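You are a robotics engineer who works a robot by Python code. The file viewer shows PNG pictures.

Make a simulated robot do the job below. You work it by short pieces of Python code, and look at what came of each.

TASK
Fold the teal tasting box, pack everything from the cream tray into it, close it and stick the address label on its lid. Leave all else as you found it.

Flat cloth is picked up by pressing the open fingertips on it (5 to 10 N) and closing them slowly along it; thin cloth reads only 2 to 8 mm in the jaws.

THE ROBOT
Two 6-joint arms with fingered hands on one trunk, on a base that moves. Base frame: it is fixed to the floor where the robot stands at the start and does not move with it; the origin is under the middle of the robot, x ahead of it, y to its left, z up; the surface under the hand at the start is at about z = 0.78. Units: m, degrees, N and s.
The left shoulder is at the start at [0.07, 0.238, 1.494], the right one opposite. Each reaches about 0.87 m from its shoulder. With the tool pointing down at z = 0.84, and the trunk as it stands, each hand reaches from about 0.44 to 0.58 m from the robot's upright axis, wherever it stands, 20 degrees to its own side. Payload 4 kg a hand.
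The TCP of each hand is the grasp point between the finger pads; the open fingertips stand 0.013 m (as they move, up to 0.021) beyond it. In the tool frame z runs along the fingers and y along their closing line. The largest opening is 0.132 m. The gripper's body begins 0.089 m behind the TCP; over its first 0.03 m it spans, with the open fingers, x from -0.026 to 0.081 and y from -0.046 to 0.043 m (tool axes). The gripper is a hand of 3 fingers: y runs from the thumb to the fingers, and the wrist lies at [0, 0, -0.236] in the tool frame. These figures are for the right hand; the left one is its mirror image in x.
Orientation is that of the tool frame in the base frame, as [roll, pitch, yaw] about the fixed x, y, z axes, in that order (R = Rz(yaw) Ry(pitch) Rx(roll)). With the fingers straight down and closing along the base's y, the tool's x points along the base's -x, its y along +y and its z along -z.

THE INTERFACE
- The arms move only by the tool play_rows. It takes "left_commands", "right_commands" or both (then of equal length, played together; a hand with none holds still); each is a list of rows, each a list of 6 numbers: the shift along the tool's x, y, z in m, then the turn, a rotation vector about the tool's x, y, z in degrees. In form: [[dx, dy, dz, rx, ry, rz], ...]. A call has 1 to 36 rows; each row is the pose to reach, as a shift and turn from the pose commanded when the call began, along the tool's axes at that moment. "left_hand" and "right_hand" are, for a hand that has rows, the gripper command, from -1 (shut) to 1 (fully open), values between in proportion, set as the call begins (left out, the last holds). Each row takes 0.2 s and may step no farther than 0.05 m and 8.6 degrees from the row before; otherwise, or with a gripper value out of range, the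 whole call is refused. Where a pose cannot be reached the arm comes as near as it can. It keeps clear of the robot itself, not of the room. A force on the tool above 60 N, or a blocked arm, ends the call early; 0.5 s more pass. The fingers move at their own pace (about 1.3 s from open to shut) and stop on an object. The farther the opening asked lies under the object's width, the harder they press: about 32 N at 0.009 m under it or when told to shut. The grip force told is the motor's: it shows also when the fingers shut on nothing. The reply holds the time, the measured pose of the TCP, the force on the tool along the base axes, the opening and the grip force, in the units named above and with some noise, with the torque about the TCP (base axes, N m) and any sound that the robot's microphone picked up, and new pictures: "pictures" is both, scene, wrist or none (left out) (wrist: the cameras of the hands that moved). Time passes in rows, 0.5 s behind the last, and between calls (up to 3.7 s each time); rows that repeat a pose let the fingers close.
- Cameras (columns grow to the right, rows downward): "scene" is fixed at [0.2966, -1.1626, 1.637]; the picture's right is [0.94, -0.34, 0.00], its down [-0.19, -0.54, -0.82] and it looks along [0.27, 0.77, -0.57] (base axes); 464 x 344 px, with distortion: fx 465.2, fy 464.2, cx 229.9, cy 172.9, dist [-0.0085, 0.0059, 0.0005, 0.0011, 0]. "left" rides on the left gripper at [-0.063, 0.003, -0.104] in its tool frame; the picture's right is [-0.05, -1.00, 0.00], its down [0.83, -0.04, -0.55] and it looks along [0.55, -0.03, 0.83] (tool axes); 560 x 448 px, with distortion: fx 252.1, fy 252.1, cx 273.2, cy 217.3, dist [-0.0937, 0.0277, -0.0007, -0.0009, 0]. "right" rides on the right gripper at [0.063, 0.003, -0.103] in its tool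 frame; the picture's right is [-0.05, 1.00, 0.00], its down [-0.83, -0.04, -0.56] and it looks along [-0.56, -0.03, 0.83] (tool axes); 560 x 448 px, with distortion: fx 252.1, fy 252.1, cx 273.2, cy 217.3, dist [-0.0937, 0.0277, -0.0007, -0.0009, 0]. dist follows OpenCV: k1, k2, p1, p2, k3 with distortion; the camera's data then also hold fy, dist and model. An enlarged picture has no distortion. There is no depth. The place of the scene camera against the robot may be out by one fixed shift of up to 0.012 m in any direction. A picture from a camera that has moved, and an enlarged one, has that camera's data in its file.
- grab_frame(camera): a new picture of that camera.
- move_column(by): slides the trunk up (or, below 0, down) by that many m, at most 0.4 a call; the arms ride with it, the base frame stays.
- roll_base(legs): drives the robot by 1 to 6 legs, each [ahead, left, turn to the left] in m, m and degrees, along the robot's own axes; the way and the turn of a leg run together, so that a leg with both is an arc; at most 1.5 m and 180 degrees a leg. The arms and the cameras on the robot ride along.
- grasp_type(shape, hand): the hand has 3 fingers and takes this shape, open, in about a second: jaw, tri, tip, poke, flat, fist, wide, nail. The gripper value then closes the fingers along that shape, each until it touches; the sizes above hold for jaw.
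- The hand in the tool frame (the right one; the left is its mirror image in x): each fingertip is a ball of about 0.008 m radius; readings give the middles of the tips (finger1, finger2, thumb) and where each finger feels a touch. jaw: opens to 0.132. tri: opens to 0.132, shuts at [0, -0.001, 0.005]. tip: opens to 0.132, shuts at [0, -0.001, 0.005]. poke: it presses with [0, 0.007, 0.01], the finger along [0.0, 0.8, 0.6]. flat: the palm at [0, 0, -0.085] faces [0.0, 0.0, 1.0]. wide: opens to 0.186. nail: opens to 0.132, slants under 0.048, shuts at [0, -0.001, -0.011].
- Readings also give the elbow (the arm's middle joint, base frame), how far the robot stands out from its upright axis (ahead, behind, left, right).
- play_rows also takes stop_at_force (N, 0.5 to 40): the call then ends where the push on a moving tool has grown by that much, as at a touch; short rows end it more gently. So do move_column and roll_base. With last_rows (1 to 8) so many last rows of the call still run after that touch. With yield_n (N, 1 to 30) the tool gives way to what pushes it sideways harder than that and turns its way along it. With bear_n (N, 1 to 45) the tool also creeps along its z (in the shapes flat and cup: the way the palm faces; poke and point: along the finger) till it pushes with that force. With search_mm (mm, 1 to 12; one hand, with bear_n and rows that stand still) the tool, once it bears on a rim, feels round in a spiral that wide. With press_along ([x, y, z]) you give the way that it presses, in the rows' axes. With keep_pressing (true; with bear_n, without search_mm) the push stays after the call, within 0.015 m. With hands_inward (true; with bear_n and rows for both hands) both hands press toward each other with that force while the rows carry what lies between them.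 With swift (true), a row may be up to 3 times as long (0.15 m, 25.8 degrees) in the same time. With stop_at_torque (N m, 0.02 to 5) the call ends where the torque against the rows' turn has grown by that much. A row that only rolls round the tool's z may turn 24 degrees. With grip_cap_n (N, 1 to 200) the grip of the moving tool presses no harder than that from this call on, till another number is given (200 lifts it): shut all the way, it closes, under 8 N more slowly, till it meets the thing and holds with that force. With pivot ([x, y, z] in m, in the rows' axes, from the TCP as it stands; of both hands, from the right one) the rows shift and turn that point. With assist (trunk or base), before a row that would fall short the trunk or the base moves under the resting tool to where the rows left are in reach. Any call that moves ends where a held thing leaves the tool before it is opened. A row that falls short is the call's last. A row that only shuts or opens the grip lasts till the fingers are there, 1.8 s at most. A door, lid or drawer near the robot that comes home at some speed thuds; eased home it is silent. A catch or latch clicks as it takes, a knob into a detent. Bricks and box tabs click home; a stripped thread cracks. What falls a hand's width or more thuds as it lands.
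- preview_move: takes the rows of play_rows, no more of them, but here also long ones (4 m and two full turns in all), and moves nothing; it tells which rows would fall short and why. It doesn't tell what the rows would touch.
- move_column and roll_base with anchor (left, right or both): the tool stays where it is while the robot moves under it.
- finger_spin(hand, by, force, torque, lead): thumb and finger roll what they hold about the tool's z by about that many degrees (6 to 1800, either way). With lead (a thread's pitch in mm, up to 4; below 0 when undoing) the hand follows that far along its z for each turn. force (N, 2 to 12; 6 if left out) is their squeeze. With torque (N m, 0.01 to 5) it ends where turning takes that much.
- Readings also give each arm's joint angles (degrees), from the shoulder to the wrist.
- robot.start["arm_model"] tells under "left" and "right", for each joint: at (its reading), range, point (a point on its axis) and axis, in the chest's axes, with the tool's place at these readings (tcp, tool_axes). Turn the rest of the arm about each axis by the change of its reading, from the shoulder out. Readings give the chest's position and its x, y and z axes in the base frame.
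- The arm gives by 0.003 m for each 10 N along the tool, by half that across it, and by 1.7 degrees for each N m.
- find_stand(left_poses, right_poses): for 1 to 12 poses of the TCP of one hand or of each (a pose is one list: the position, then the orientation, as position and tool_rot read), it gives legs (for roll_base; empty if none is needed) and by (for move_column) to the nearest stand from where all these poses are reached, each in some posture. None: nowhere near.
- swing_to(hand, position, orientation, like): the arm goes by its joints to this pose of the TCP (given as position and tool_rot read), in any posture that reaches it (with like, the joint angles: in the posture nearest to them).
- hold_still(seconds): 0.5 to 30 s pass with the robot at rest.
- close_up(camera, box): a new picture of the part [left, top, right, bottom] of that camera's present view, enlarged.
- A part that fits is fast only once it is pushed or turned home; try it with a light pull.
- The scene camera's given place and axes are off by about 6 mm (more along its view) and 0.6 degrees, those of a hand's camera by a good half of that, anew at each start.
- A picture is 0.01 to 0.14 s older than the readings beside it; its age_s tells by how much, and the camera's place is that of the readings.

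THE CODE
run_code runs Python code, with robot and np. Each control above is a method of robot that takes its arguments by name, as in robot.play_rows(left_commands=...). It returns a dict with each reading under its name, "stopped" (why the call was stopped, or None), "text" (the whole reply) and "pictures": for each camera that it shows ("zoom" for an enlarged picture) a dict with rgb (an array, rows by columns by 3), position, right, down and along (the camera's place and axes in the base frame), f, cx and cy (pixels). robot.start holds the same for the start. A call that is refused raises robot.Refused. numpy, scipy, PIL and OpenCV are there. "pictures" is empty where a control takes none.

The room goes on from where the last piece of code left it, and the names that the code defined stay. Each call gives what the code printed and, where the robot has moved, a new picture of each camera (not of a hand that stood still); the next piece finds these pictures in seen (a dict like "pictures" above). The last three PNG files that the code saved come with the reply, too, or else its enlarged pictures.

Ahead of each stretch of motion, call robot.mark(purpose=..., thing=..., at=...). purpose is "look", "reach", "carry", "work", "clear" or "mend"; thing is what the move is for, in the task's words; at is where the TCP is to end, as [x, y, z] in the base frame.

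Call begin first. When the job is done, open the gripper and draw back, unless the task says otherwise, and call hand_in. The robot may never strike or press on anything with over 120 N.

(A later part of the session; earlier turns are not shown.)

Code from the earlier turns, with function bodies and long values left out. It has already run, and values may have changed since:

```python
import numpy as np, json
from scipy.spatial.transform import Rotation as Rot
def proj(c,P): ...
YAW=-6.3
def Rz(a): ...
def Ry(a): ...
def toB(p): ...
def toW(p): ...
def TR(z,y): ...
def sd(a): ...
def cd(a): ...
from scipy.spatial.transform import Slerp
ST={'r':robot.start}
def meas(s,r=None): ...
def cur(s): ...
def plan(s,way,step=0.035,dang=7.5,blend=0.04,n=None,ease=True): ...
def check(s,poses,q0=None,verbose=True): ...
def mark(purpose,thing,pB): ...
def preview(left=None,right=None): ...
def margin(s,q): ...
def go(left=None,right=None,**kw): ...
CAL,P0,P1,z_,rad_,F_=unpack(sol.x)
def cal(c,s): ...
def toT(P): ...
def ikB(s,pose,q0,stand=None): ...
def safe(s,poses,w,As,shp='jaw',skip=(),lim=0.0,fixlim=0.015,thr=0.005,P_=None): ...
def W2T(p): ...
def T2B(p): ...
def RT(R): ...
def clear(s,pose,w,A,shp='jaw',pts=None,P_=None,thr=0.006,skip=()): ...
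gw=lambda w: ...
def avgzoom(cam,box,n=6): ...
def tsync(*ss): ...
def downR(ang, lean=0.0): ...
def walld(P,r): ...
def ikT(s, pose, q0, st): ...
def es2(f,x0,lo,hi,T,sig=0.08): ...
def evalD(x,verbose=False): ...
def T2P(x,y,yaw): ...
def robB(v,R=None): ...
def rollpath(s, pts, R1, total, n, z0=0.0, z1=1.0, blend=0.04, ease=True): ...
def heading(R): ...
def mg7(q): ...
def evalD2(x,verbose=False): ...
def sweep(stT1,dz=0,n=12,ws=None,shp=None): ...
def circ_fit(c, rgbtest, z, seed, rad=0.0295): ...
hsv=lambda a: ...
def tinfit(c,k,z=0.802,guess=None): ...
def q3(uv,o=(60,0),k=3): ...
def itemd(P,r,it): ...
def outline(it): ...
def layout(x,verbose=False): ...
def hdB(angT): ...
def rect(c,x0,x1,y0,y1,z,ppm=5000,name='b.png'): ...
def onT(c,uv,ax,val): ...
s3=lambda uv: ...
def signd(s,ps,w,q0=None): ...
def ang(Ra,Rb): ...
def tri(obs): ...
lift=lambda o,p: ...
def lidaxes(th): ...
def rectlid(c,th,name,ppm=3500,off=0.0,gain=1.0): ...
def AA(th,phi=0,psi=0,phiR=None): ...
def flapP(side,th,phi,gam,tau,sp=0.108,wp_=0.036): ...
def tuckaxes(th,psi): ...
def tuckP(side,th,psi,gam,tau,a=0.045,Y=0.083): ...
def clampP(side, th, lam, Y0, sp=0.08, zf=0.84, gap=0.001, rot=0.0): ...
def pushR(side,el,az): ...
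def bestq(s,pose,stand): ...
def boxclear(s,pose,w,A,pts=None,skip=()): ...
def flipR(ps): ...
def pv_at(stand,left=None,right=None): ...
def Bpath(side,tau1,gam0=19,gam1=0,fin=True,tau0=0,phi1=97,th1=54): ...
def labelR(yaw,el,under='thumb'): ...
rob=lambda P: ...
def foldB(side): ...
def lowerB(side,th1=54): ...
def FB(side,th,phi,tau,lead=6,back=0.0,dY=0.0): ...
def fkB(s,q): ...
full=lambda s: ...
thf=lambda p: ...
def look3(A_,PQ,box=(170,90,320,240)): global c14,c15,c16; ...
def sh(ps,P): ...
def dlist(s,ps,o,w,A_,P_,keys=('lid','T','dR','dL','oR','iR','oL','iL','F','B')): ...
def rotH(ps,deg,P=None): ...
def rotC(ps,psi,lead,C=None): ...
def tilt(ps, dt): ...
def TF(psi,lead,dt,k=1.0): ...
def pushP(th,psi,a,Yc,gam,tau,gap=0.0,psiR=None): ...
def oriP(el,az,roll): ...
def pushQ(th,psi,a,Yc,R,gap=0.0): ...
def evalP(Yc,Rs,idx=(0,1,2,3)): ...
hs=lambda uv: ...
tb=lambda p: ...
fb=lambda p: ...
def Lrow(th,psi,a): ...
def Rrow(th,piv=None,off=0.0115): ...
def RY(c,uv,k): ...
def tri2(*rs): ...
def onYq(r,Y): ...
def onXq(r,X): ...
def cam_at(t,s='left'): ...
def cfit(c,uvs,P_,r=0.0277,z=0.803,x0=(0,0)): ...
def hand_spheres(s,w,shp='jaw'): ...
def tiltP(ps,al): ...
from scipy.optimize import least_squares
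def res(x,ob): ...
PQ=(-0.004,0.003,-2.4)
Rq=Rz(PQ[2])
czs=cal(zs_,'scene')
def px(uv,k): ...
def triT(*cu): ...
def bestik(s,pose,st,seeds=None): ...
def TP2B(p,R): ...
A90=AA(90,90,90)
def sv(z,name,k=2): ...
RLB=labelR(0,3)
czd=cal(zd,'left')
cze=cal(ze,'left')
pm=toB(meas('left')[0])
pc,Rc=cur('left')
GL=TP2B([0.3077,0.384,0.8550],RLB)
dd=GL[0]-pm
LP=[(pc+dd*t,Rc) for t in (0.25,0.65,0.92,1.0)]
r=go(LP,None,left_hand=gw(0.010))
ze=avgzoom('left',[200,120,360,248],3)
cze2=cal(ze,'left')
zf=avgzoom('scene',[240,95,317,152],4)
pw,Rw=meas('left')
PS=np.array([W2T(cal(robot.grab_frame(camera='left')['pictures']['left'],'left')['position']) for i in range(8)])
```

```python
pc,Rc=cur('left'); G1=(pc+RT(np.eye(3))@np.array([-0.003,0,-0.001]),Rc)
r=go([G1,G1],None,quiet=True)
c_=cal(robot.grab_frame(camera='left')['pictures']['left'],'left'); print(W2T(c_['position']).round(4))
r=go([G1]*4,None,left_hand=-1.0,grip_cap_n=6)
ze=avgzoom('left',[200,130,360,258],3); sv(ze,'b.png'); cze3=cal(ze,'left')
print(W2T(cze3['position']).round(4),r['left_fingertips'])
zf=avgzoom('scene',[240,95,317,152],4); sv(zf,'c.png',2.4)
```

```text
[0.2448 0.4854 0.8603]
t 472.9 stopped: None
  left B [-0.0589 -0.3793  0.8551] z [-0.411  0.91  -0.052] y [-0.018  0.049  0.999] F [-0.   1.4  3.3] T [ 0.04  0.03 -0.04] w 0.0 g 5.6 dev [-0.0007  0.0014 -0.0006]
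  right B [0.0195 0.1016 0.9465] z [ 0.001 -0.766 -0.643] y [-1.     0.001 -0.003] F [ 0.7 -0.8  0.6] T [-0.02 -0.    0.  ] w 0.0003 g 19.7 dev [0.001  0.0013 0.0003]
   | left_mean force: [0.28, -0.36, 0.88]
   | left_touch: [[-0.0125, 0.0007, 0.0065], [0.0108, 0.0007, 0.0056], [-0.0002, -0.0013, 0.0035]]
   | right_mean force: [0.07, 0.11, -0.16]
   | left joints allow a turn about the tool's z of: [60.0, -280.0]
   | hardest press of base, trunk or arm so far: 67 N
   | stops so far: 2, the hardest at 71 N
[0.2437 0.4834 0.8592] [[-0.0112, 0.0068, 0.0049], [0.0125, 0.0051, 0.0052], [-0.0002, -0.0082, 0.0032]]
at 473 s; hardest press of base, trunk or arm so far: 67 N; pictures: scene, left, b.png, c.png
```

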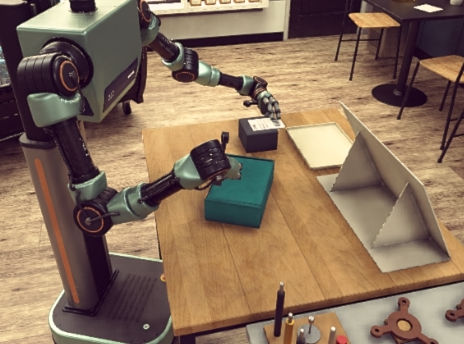

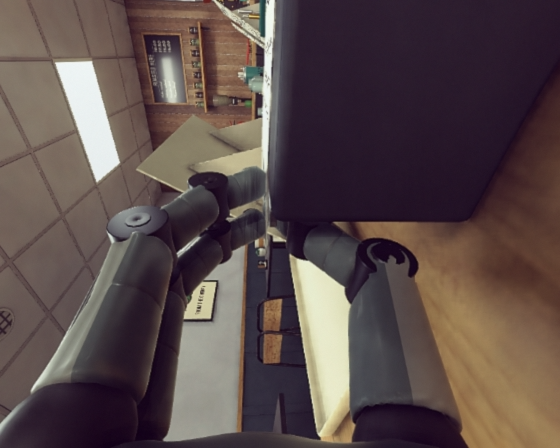

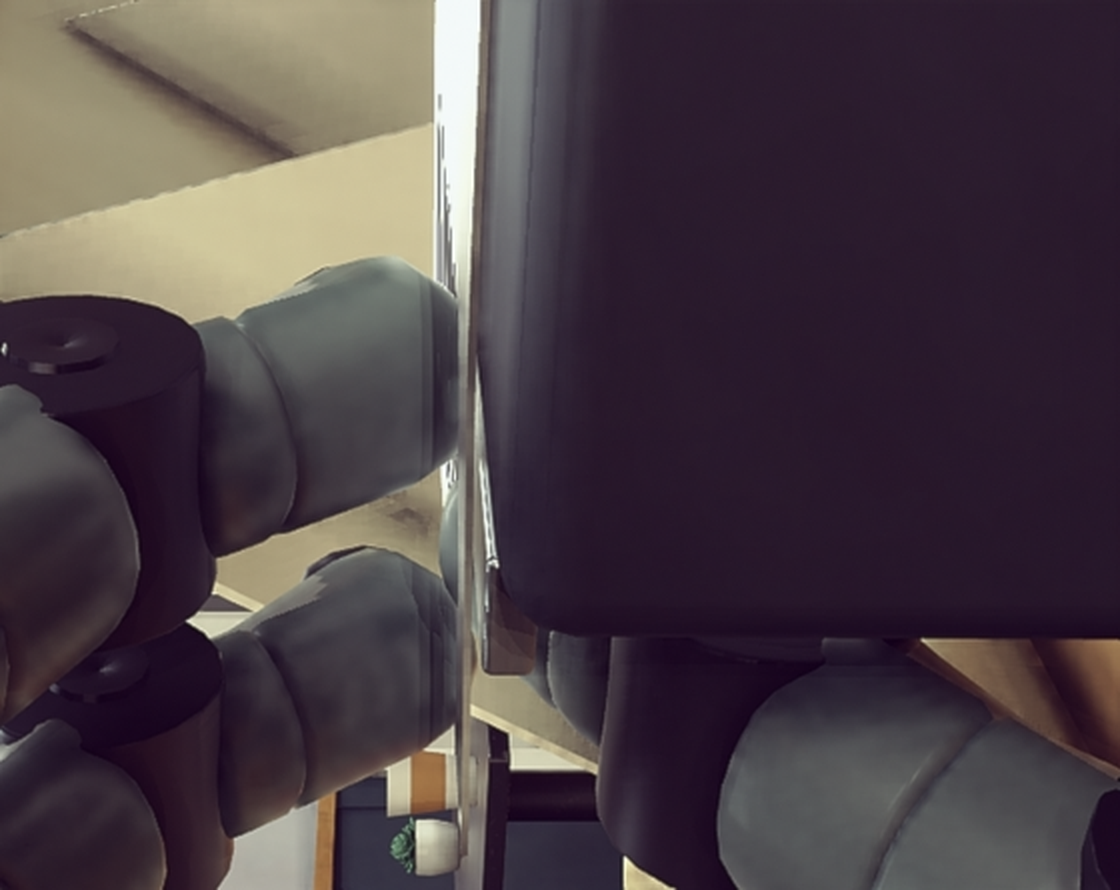

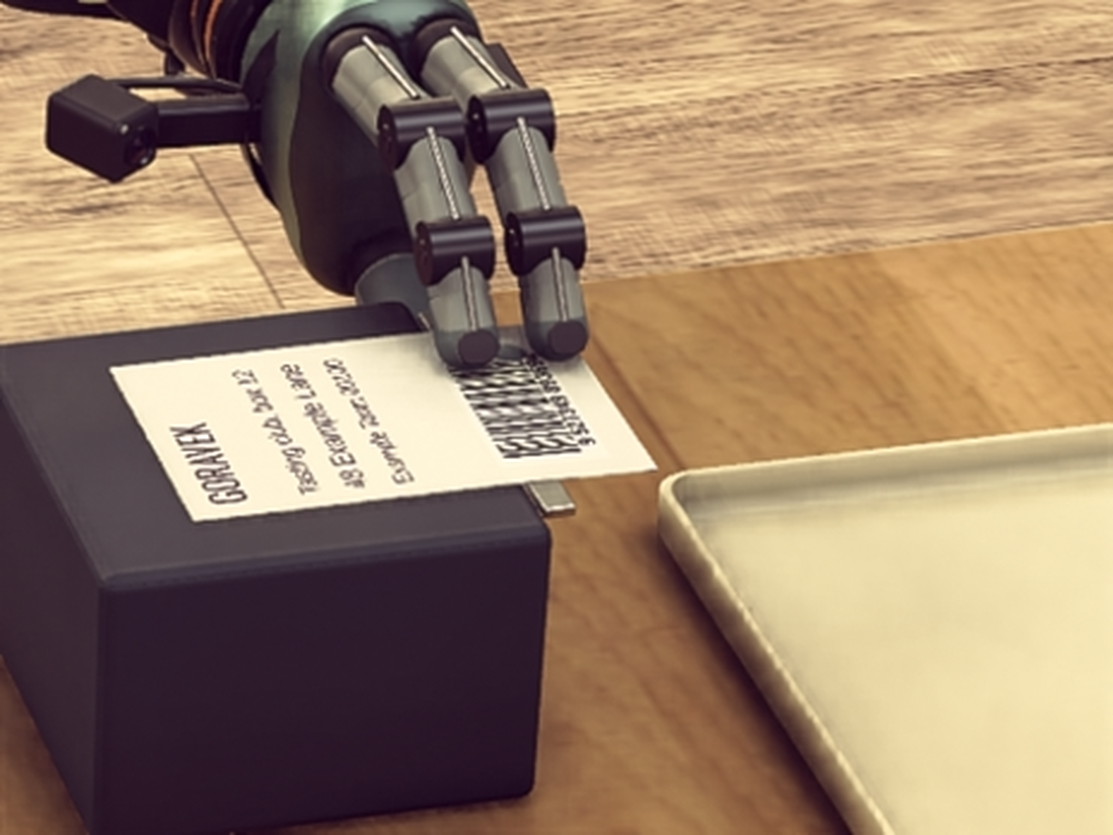

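```python
tsync('left'); pc,Rc=cur('left'); TB=RT(np.eye(3))
LP=[(pc+TB@np.array(d),Rc) for d in ([0.004,0,0.0025],[0.008,0,0.007],[0.011,0,0.013],[0.012,0,0.020])]
check('left',LP)
mark('work','address label',LP[-1][0])
r=go(LP,None,stop_at_force=8)
print(r['left_fingertips'])
zf=avgzoom('scene',[240,90,317,147],4); sv(zf,'c.png',2.4)
```

```text
left rows 4 min margin 20.0 err 0.0000 jump 2 end q [  18.   40.   43.  125.  -94. -109.]
t 474.0 stopped: stopped in row 3 (left hand): the force on the tool changed by as much as was asked; the commanded pose now lies on the row's line, as far along as the tool got
  left B [-0.0608 -0.3795  0.8562] z [-0.406  0.912 -0.052] y [-0.024  0.046  0.999] F [-0.2 -1.4  1.3] T [ 0.04 -0.06  0.02] w 0.0 g 5.6 dev [0. 0. 0.]
  right B [0.0195 0.1011 0.9467] z [ 0.001 -0.766 -0.643] y [-1.     0.001 -0.003] F [ 0.  -0.2  0. ] T [ 0.01 -0.01 -0.03] w 0.0003 g 20.2 dev [0.001  0.0007 0.0005]
   | left_touch: [[-0.0119, -0.0006, 0.0055], [0.012, -0.0001, 0.0053], [-0.0006, -0.001, 0.0028]]
   | left joints allow a turn about the tool's z of: [60.0, -280.0]
   | hardest press of base, trunk or arm so far: 67 N
   | stops so far: 2, the hardest at 71 N
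   | stopped in row 3 (left hand): the force on the tool changed by as much as was asked; the commanded pose now lies on the row's line, as far along as the tool got
[[-0.0122, 0.0053, 0.0043], [0.0125, 0.0051, 0.0052], [-0.0002, -0.0082, 0.0032]]
at 474 s; hardest press of base, trunk or arm so far: 67 N; pictures: scene, c.png
```

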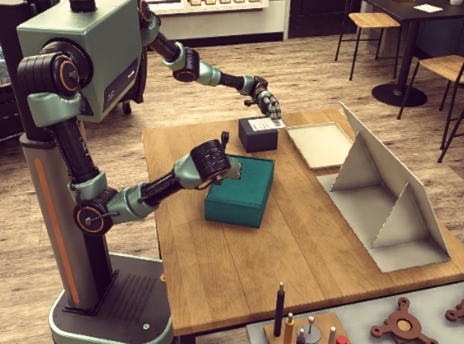

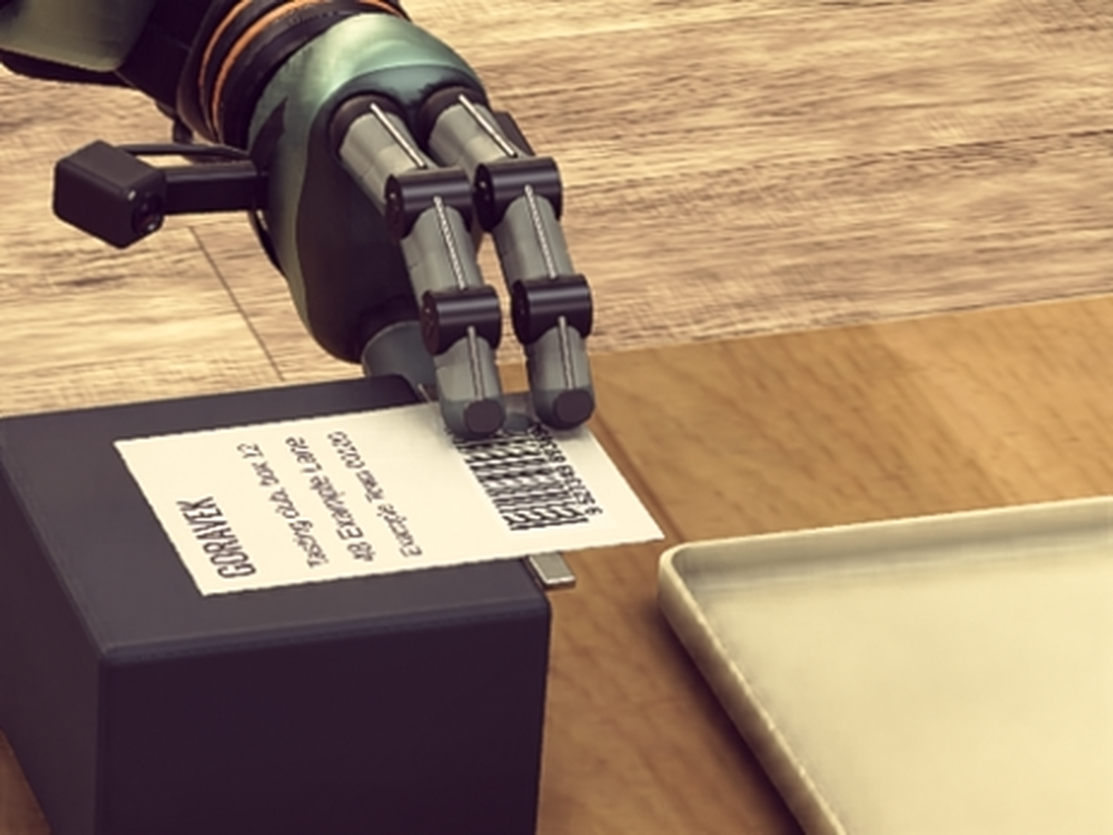

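```python
ze=avgzoom('left',[200,130,360,258],3); sv(ze,'b.png'); cze4=cal(ze,'left')
print(W2T(cze4['position']).round(4),W2T(meas('left')[0]).round(4))
zg=avgzoom('left',[160,0,400,190],3); sv(zg,'a.png')
czf=cal(zf,'scene')
print([onT(czf,px(u,2.4),2,0.8565).round(4) for u in ((203,595),(663,539),(114,442))])
print([onT(czs,px(b,2.5),2,0.8565).round(4) for b in ((429,469),(911,415),(341,309))])
print(r['text'])
```

```text
[0.2472 0.4852 0.8614] [0.3076 0.3836 0.8562]
[array([0.2119, 0.3194, 0.8565]), array([0.3256, 0.3206, 0.8565]), array([0.2111, 0.3964, 0.8565])]
[array([0.2099, 0.3199, 0.8565]), array([0.3236, 0.319 , 0.8565]), array([0.2102, 0.397 , 0.8565])]
time: 474.0
left_position: [0.9348, 0.1525, 0.8562]
left_tool_rot: [93.0, 0.2, -6.6]
left_force: [0.9, 1.1, 1.3]
left_ft_torque: [-0.01, 0.07, 0.02]
left_width: 0.0
left_finger_force: 5.6
left_shape: wide
left_fingertips: [[-0.0122, 0.0053, 0.0043], [0.0125, 0.0051, 0.0052], [-0.0002, -0.0082, 0.0032]]
left_touch: [[-0.0119, -0.0006, 0.0055], [0.012, -0.0001, 0.0053], [-0.0006, -0.001, 0.0028]]
left_joint angles: [17.3, 38.9, 0.0, 41.2, 125.0, -94.6, -111.6]
left_elbow: [0.6754, 0.3708, 1.0038]
right_position: [0.621, -0.2203, 0.9467]
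right_tool_rot: [-179.7, -50.0, 59.1]
right_force: [0.1, 0.2, 0.0]
right_ft_torque: [0.0, 0.01, -0.03]
right_width: 0.0003
right_finger_force: 20.2
right_shape: wide
right_fingertips: [[0.0119, 0.0016, 0.0039], [-0.0123, 0.0012, 0.0041], [-0.0001, -0.002, 0.0021]]
right_joint angles: [11.8, 10.8, 0.0, 115.8, 67.2, -109.2, 32.8]
right_elbow: [0.2856, -0.2538, 0.9316]
left joints allow a turn about the tool's z of: [60.0, -280.0]
trunk travel left (down, up): [-0.68, 0.26]
robot x, y, heading: [0.2999, 0.0842, -30.8]
stands out: [0.533, 0.266, 0.654, 0.353]
chest position: [0.3037, 0.0829, 1.2349]
chest axes: [[0.8577, -0.5142, -0.0019], [0.5142, 0.8577, -0.0007], [0.002, -0.0003, 1.0]]
hardest press of base, trunk or arm so far: 67 N
stops so far: 2, the hardest at 71 N
stopped in row 3 (left hand): the force on the tool changed by as much as was asked; the commanded pose now lies on the row's line, as far along as the tool got
at 474 s; hardest press of base, trunk or arm so far: 67 N; pictures: b.png, a.png
```

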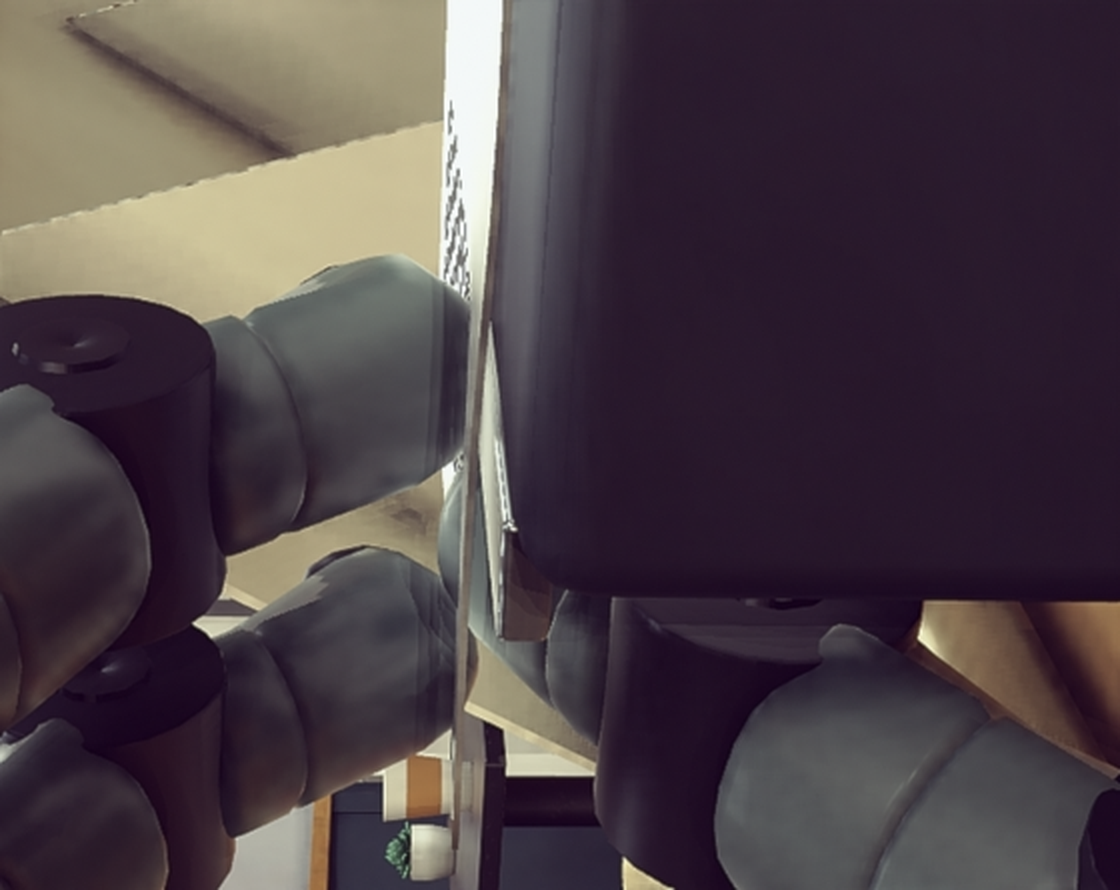

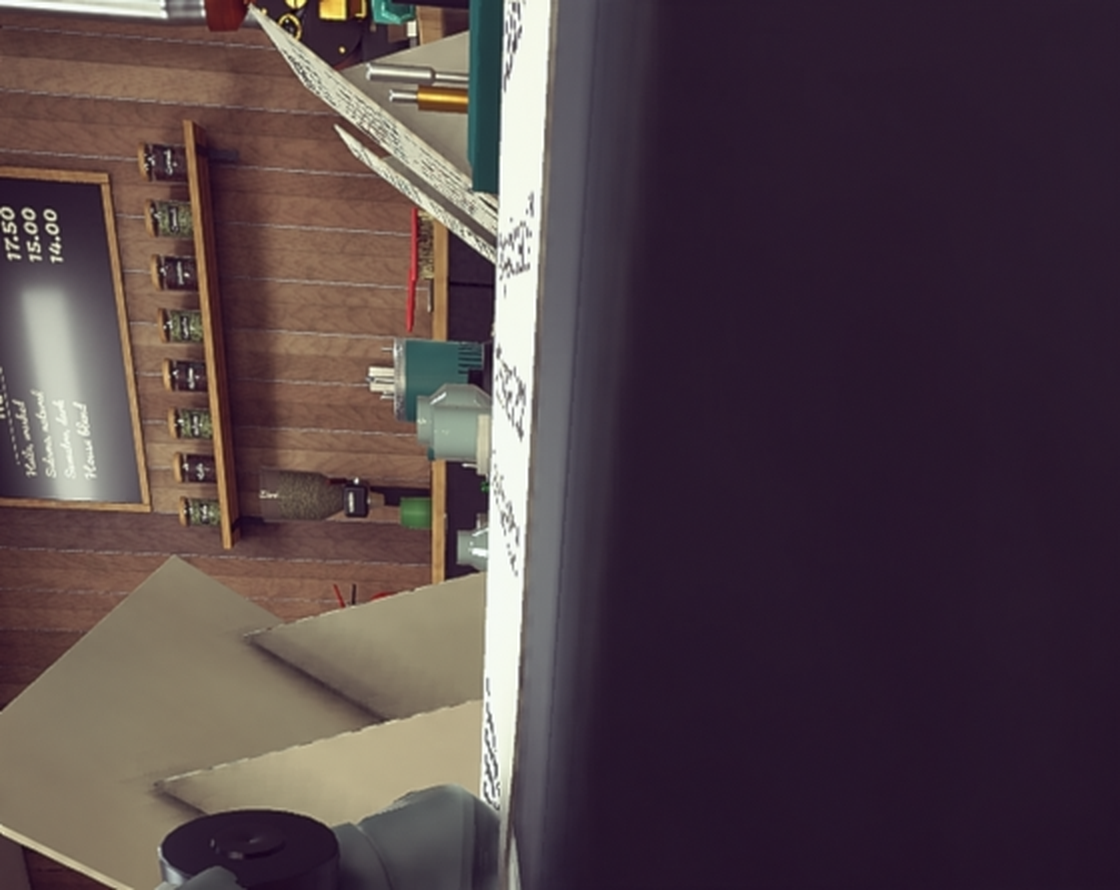

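```python
tsync('left'); pc,Rc=cur('left'); print(toT(pc).round(4))
LP=[(pc+TB@np.array(d),Rc) for d in ([0.001,0,0.004],[0.003,0,0.009],[0.006,0,0.015],[0.007,0,0.020])]
r=go(LP,None,stop_at_force=9,grip_cap_n=7.5)
print(r['left_fingertips'])
zf=avgzoom('scene',[240,90,317,147],4); sv(zf,'c.png',2.4)
ze=avgzoom('left',[160,0,400,260],3); sv(ze,'b.png')
```

```text
[0.3074 0.3846 0.8568]
t 475.3 stopped: None
  left B [-0.0676 -0.3847  0.8757] z [-0.406  0.912 -0.054] y [-0.024  0.049  0.999] F [-0.2  0.3  0.2] T [-0.02  0.02  0.06] w 0.0 g 7.4 dev [-0.001  -0.0014 -0.0011]
  right B [0.0196 0.1012 0.9466] z [ 0.001 -0.766 -0.643] y [-1.     0.001 -0.003] F [-0.5 -0.2 -0.1] T [-0.02 -0.01 -0.03] w 0.0003 g 20.1 dev [0.0011 0.0009 0.0004]
   | left_touch: [[-0.0112, -0.0002, 0.0038], [0.0123, -0.0004, 0.004], [0.0001, -0.0003, 0.0034]]
   | left joints allow a turn about the tool's z of: [60.0, -280.0]
   | hardest press of base, trunk or arm so far: 67 N
   | stops so far: 2, the hardest at 71 N
[[-0.0122, 0.0053, 0.0043], [0.0125, 0.0051, 0.0052], [0.0005, -0.0075, 0.0029]]
at 475 s; hardest press of base, trunk or arm so far: 67 N; pictures: scene, left, c.png, b.png
```

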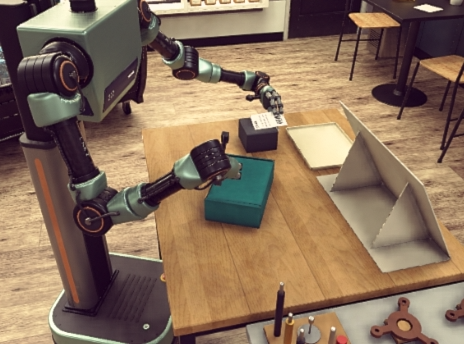

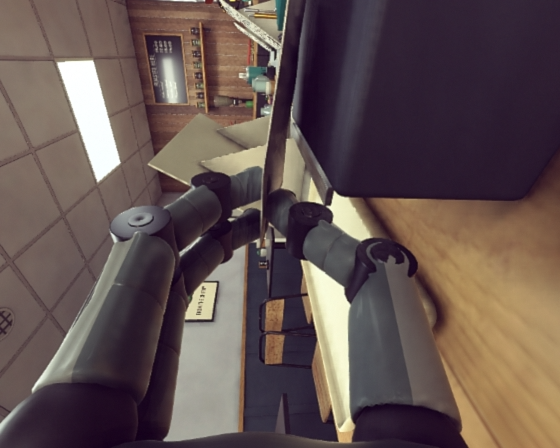

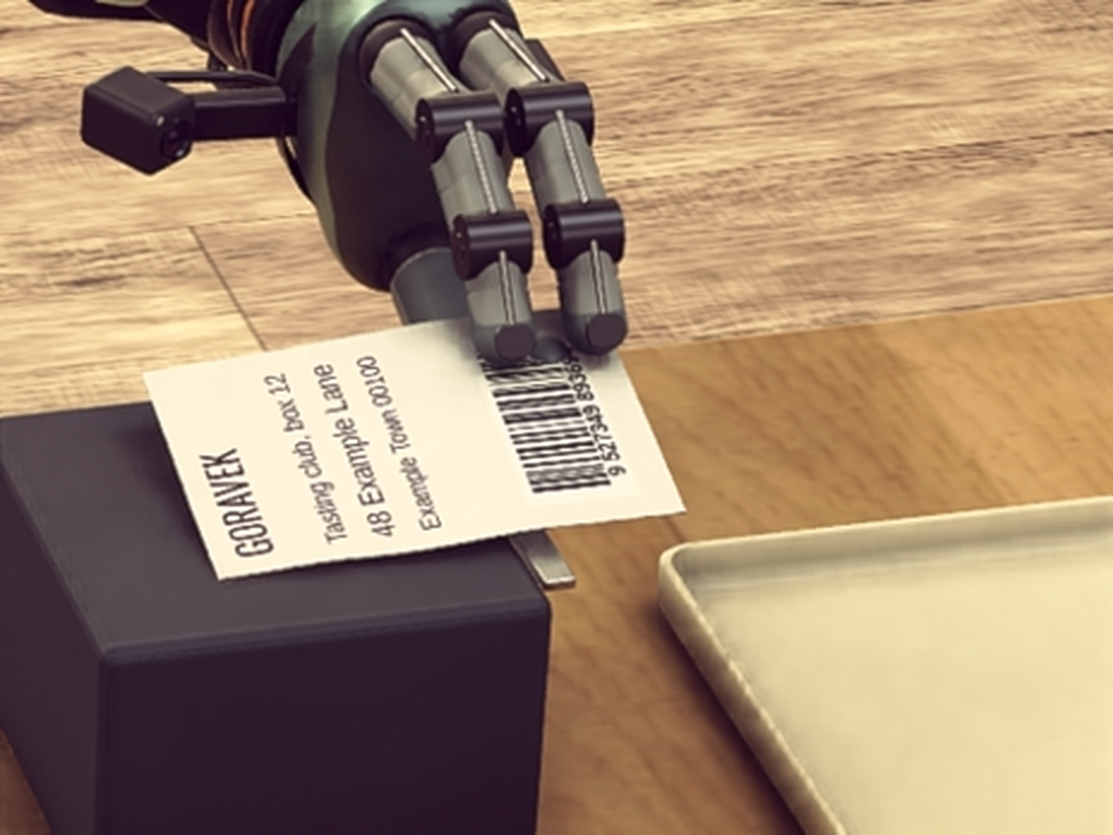

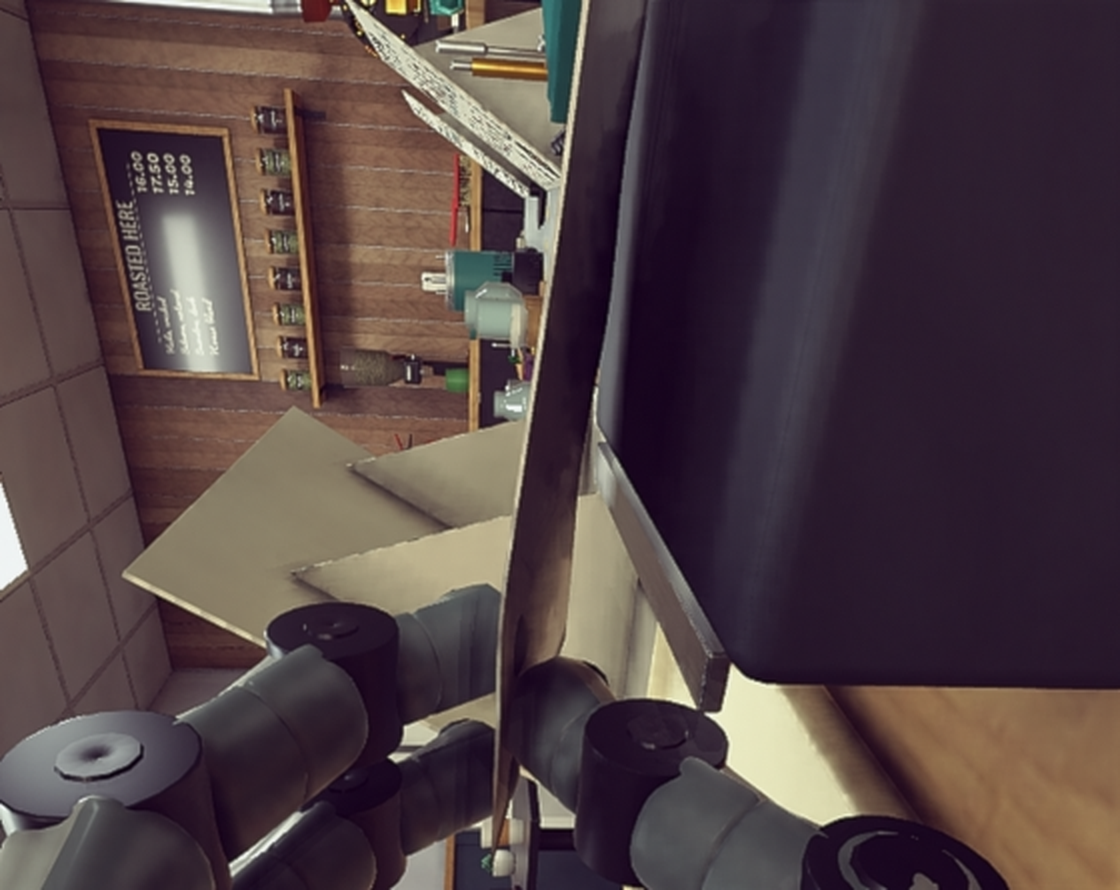

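```python
tsync('left'); pc,Rc=cur('left')
def labB(el,roll=0,yaw=0):  # hand pointing along the box's +Y, thumb under; roll>0 lowers the label's free end
    R0=TR(np.array([0,cd(el),-sd(el)]),[0,0,1]); return Rq@Rz(yaw)@Ry(roll)@R0
RC1=labB(3); print(RC1.round(2))
C1=(fb(np.array([-0.050,-0.060,0.945])),RC1)
S_=Slerp([0,1],Rot.from_matrix([Rc,RC1]))
LP=plan('left',[(pc+[0,0.0,0.068],Rc),(np.array([-0.06,-0.25,0.952]),S_(0.45).as_matrix()),C1],step=0.035,blend=0.022)
print(len(LP),safe('left',LP,0.001,A90,P_=PQ,fixlim=0.004))
print([p.round(3) for p,R in LP]); print(preview(LP)['text'][:60])
```

```text
[[-1.    0.    0.04]
 [ 0.04  0.05  1.  ]
 [ 0.    1.   -0.05]]
left rows 13 min margin 18.3 err 0.0000 jump 8 end q [ 18.   8.  79.  95. -94. -82.]
13 True
[array([-0.066, -0.383,  0.894]), array([-0.066, -0.383,  0.927]), array([-0.065, -0.365,  0.946]), array([-0.064, -0.332,  0.948]), array([-0.062, -0.3  ,  0.949]), array([-0.061, -0.267,  0.951]), array([-0.06 , -0.234,  0.951]), array([-0.059, -0.201,  0.95 ]), array([-0.059, -0.168,  0.949]), array([-0.058, -0.136,  0.948]), array([-0.057, -0.104,  0.947]), array([-0.057, -0.071,  0.946]), array([-0.056, -0.055,  0.945])]
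every row is in reach
left fingertips at the last pose, as n
at 475 s; hardest press of base, trunk or arm so far: 67 N; pictures: scene
```

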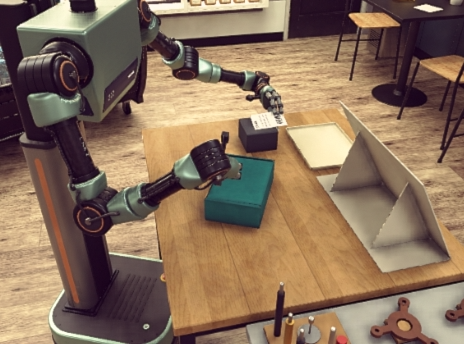

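```python
mark('carry','address label',C1[0])
r=go(LP,None)
print(r['left_fingertips'])
zf=avgzoom('scene',[190,110,290,200],4); sv(zf,'c.png',2.4)
zr=avgzoom('right',[160,0,440,230],2); sv(zr,'a.png')
```

```text
t 478.4 stopped: None
  left B [-0.0547 -0.0545  0.9449] z [ 0.039  0.998 -0.049] y [-0.002  0.049  0.999] F [0.4 0.  0.4] T [ 0.01 -0.01 -0.01] w 0.0 g 7.9 dev [ 0.0018  0.0004 -0.0001]
  right B [0.0191 0.1022 0.9469] z [ 0.001 -0.766 -0.643] y [-1.     0.001 -0.003] F [0.4 0.6 0.4] T [-0.   -0.01 -0.02] w 0.0003 g 19.8 dev [0.0006 0.0019 0.0007]
   | left_touch: [[-0.0113, -0.0014, 0.0039], [0.0117, 0.0003, 0.0036], [0.0001, -0.0011, 0.003]]
   | left joints allow a turn about the tool's z of: [90.0, -250.0]
   | hardest press of base, trunk or arm so far: 67 N
   | stops so far: 2, the hardest at 71 N
[[-0.0122, 0.0053, 0.0043], [0.0125, 0.0051, 0.0052], [0.0005, -0.0075, 0.0029]]
at 478 s; hardest press of base, trunk or arm so far: 67 N; pictures: scene, left, c.png, a.png
```

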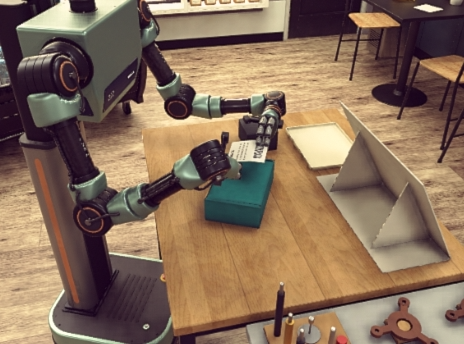

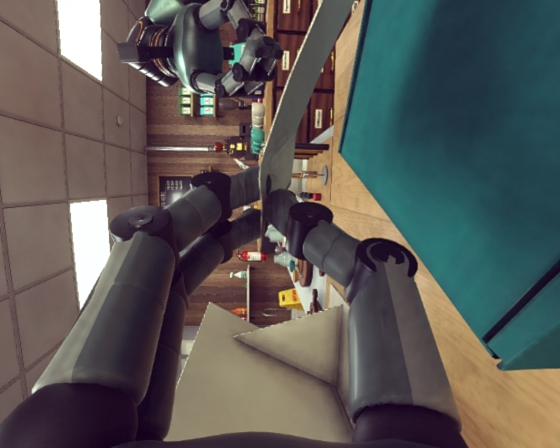

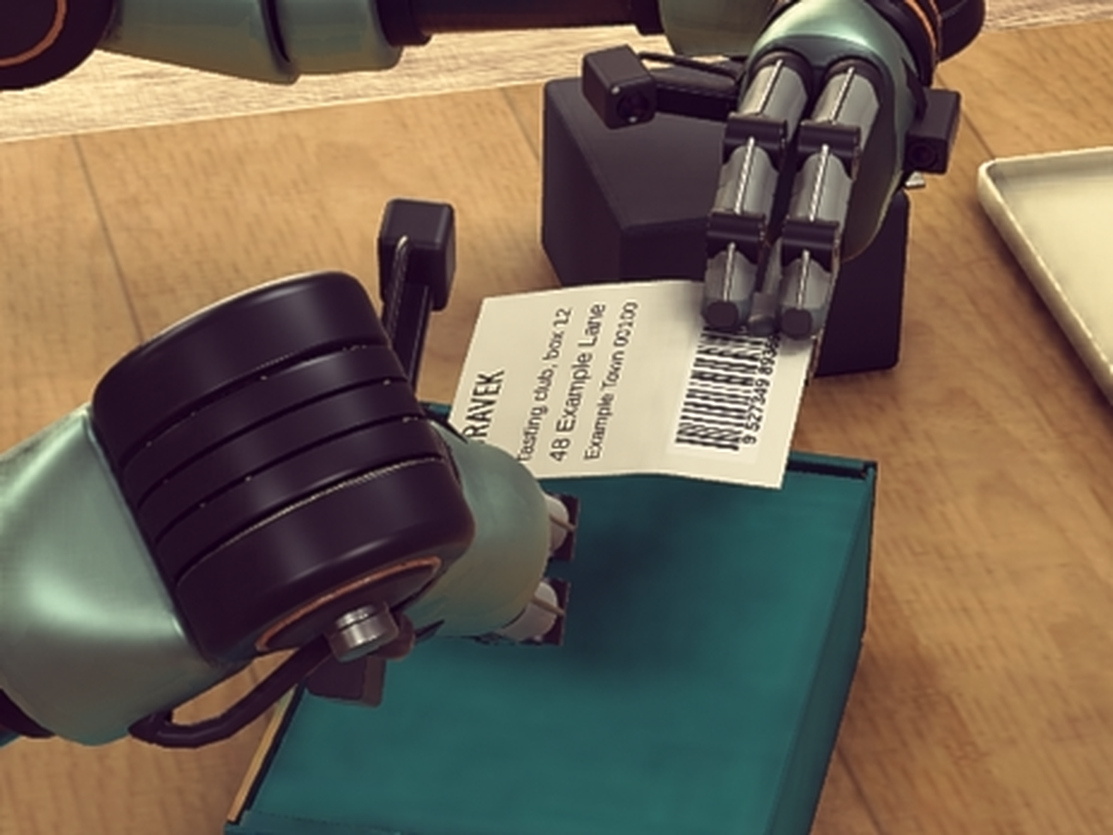

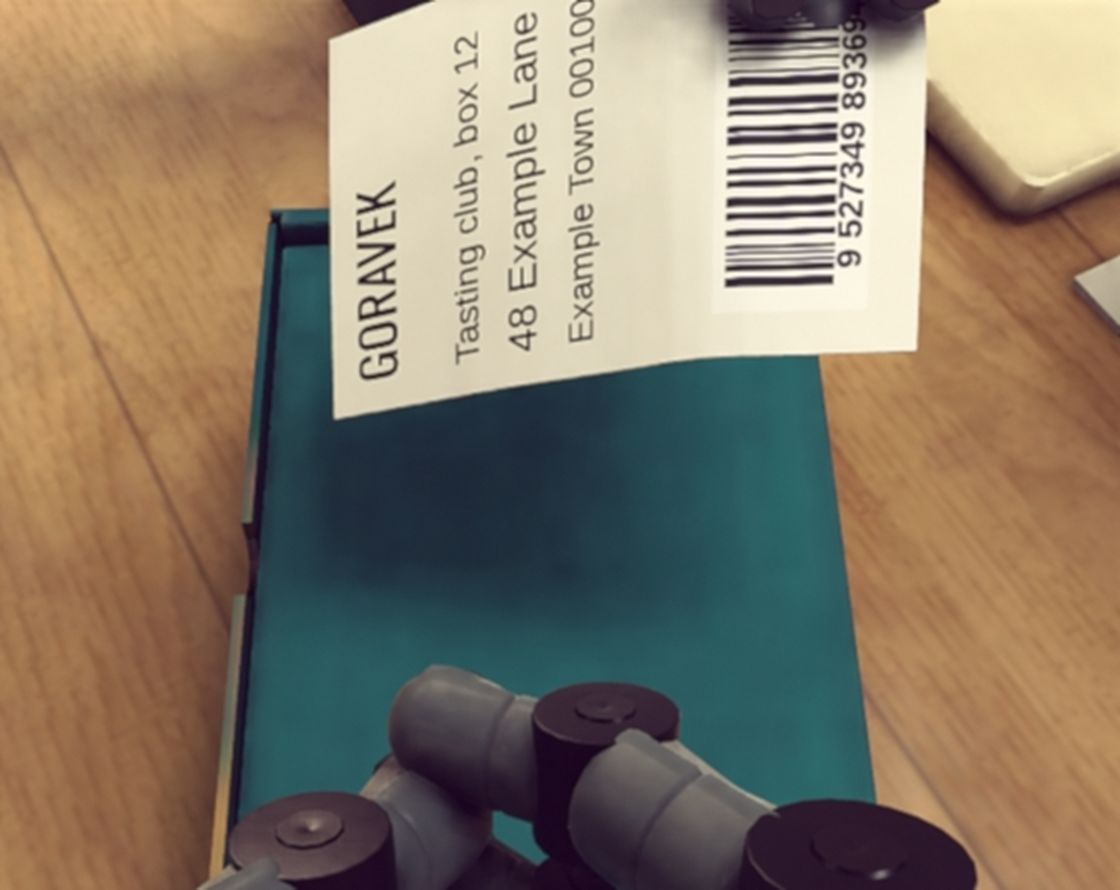

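```python
czf=cal(zf,'scene'); czr=cal(zr,'right')
def triB(*cu):
    p,e=triT(*cu); return T2B(p).round(4),e
print('free -Y',triB((czr,px((330,41),2)),(czf,px((484,298),2.4))))
print('held +Y',triB((czr,px((916,350),2)),(czf,px((780,488),2.4))))
print('hinge +Y',triB((czr,px((695,358),2)),(czf,px((652,473),2.4))))
zl=avgzoom('left',[160,0,460,260],3); sv(zl,'b.png'); czl=cal(zl,'left')
look3(AA(91,90,90),PQ)
sv(zl,'a.png')
```

```text
free -Y (array([ 0.039 , -0.0851,  0.9206]), [np.float64(2.3), np.float64(2.3)])
held +Y (array([-0.0688,  0.0103,  0.9238]), [np.float64(2.2), np.float64(2.2)])
hinge +Y (array([-0.0297,  0.0094,  0.9239]), [np.float64(2.1), np.float64(2.1)])
at 478 s; hardest press of base, trunk or arm so far: 67 N; pictures: b.png, c.png, a.png
```

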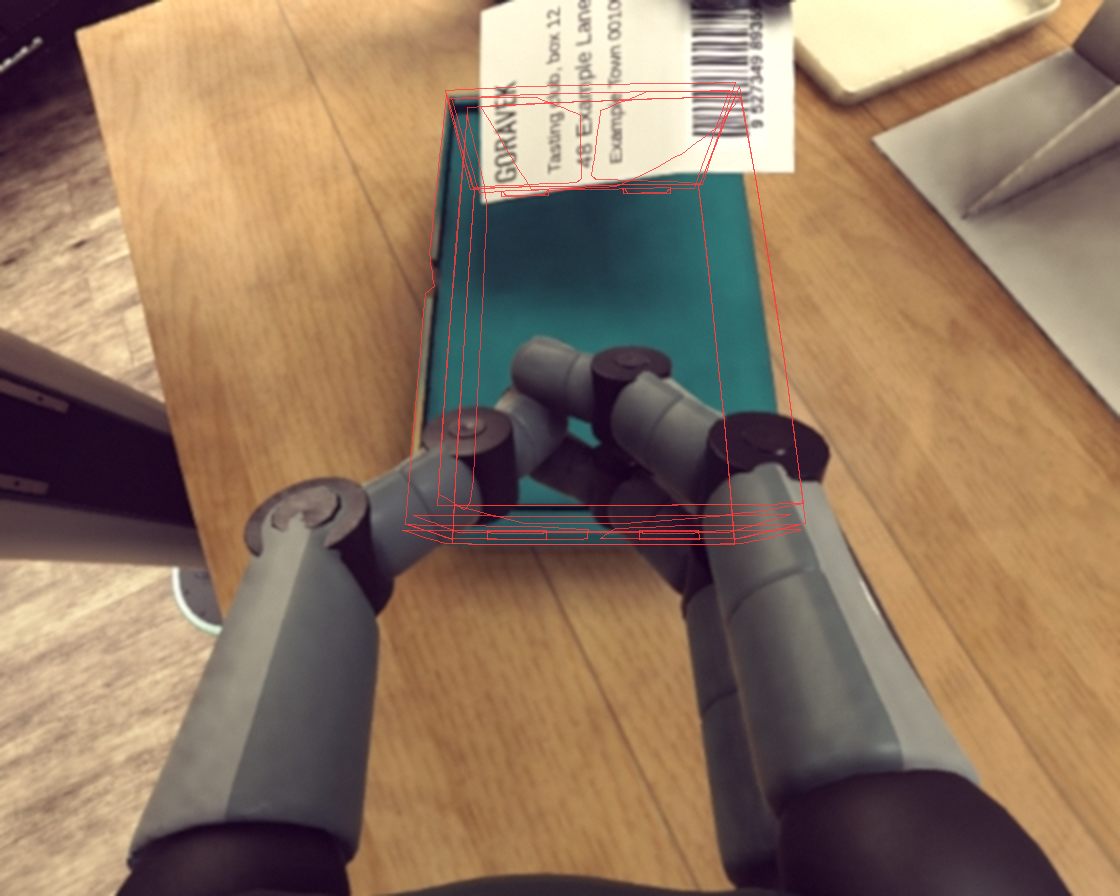

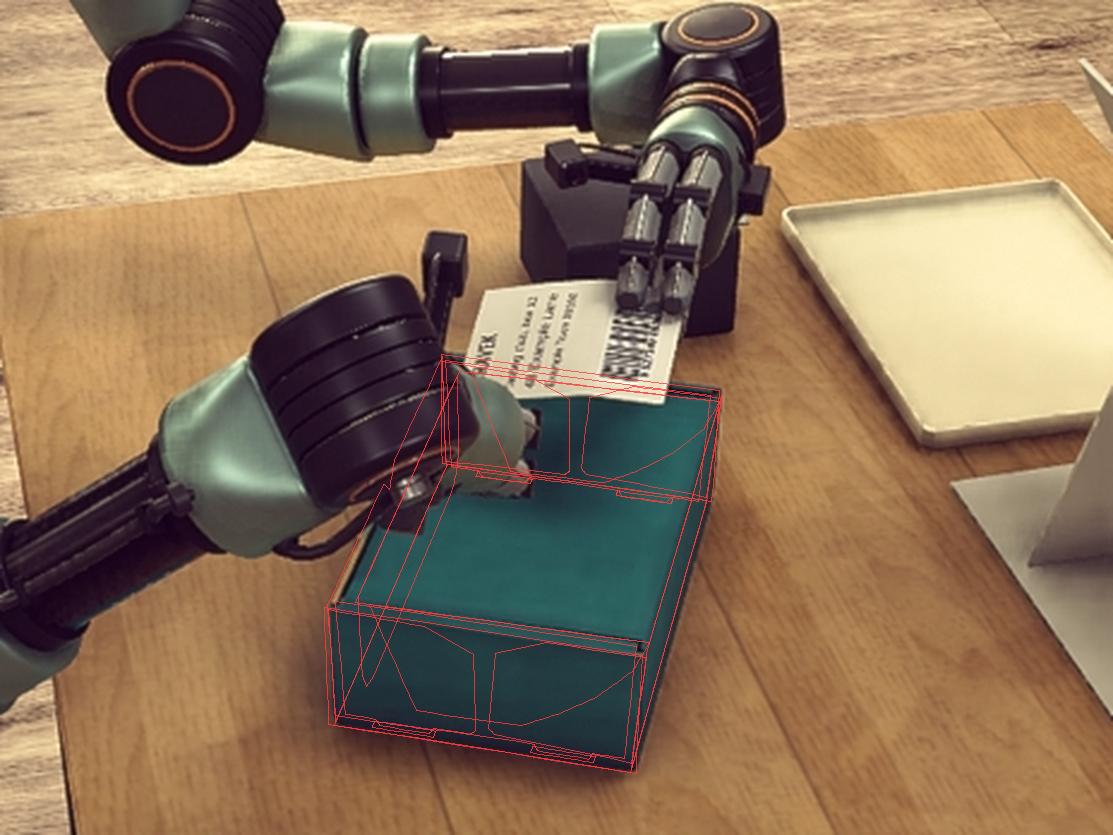

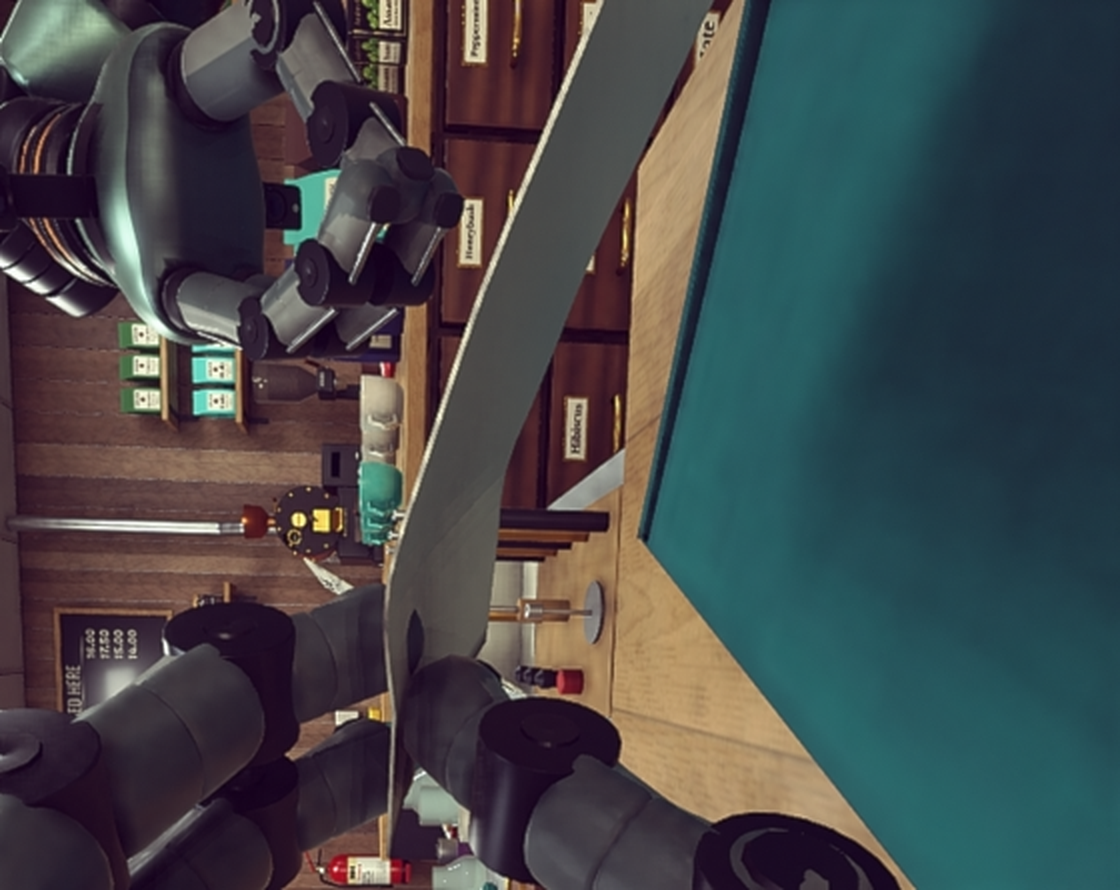

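```python
SEG=0.038; LWD=0.077
def labpts(o,R,a1,a2):
    # o: held end, -Y corner; R columns: along label (to the free end), across (+Y), normal
    pts=[o]; a=0
    for da in (0,a1,a2):
        a+=da; pts.append(pts[-1]+R@np.array([cd(a),0,-sd(a)])*SEG)
    P=np.array(pts); return P,P+R[:,1]*LWD
OB=[(czr,px((335,418),2),1,3),(czr,px((330,41),2),0,3),(czr,px((916,350),2),1,0),(czr,px((695,358),2),1,1),
    (czf,px((484,298),2.4),0,3),(czf,px((780,488),2.4),1,0),(czf,px((652,473),2.4),1,1),(czf,px((680,279),2.4),0,1),
    (czl,px((392,577),2),0,1),(czl,px((390,860),2),0,0),(czl,px((506,460),2),1,1)]
def resl(x):
    P=labpts(x[:3],Rot.from_euler('xyz',x[3:6],degrees=True).as_matrix(),x[6],x[7]); out=[]
    for c,uv,sd_,i in OB:
        W=toW(P[sd_][i]); d=np.linalg.norm(W-c['position']); out+=list((proj(c,W)[0]-uv)*d/c['f']*1000)
    return np.array(out)
s_=least_squares(resl,[-0.07,-0.06,0.948,-19,0,-2,18,4],x_scale=[.001]*3+[1]*5); XL=s_.x; print(XL.round(4),s_.fun.round(1))
RL_=Rot.from_euler('xyz',XL[3:6],degrees=True).as_matrix(); PL_=labpts(XL[:3],RL_,XL[6],XL[7]); print(np.round(PL_,4))
pm,Rm=meas('left'); pm=toB(pm); Rm=Rz(YAW).T@Rm
print('pinch in label',(RL_.T@(pm+Rm@[0,-0.001,0.0035]-XL[:3])).round(4),'label axes in tool',(Rm.T@RL_).round(3))
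q=ST['r']['left_joint angles']
for el in (8,12,15,18):
    for ro in (20,30,40,50):
        R_=labB(el,ro)
        for z_ in np.arange(0.93,0.87,-0.001):
            ps_=(fb(np.array([-0.035,-0.036,z_])),R_); qq,e,pt=ikB('left',ps_,q)
            c_=clear('left',ps_,0.001,A90,'jaw',pt,PQ,0.004)
            if c_: print(el,ro,'z %.3f'%z_,'m%.1f'%margin('left',qq),'e%.4f'%e,c_); break
```

```text
[ -0.0683  -0.0649   0.9459 -18.5009  -1.9593   0.2525  -0.3462  38.8226] [ 2.1 -0.2 -0.7 -1.9 -1.3 -2.7  1.4 -2.5 -2.   3.2 -1.9  2.5 -0.9  1.9  2.9  2.7 -0.9  1.3 -0.2 -2.9 -0.2 -0.2]
[[[-0.0683 -0.0649  0.9459]
  [-0.0304 -0.0648  0.9472]
  [ 0.0076 -0.0645  0.9487]
  [ 0.0381 -0.0719  0.9273]]

 [[-0.0678  0.0081  0.9215]
  [-0.0299  0.0083  0.9228]
  [ 0.0081  0.0085  0.9243]
  [ 0.0386  0.0011  0.9029]]]
pinch in label [0.0138 0.014  0.0019] label axes in tool [[-0.999  0.031  0.043]
 [ 0.033 -0.27   0.962]
 [ 0.041  0.962  0.269]]
8 20 z 0.908 m14.1 e0.0000 {'thK-lid': 3.9}
8 30 z 0.905 m14.2 e0.0000 {'thK-lid': 3.5}
8 40 z 0.901 m14.2 e0.0000 {'thK-lid': 3.1}
8 50 z 0.902 m14.3 e0.0000 {'wrist-disp': 3.9}
12 20 z 0.904 m14.0 e0.0000 {'thK-lid': 3.1}
12 30 z 0.902 m14.1 e0.0000 {'thK-lid': 3.5}
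12 40 z 0.899 m14.2 e0.0000 {'thK-lid': 3.8}
12 50 z 0.895 m14.2 e0.0000 {'thK-lid': 3.7}
15 20 z 0.902 m13.7 e0.0000 {'thK-lid': 3.7}
15 30 z 0.900 m13.9 e0.0000 {'thK-lid': 3.9}
15 40 z 0.897 m14.0 e0.0000 {'thK-lid': 3.8}
15 50 z 0.895 m14.0 e0.0000 {'cam-oR': 3.8}
18 20 z 0.899 m13.3 e0.0000 {'thK-lid': 3.3}
18 30 z 0.897 m13.5 e0.0000 {'thK-lid': 3.3}
18 40 z 0.895 m13.7 e0.0000 {'thK-lid': 4.0}
18 50 z 0.896 m13.8 e0.0000 {'cam-oR': 3.8}
at 478 s; hardest press of base, trunk or arm so far: 67 N; pictures: none, as the robot has not moved
```

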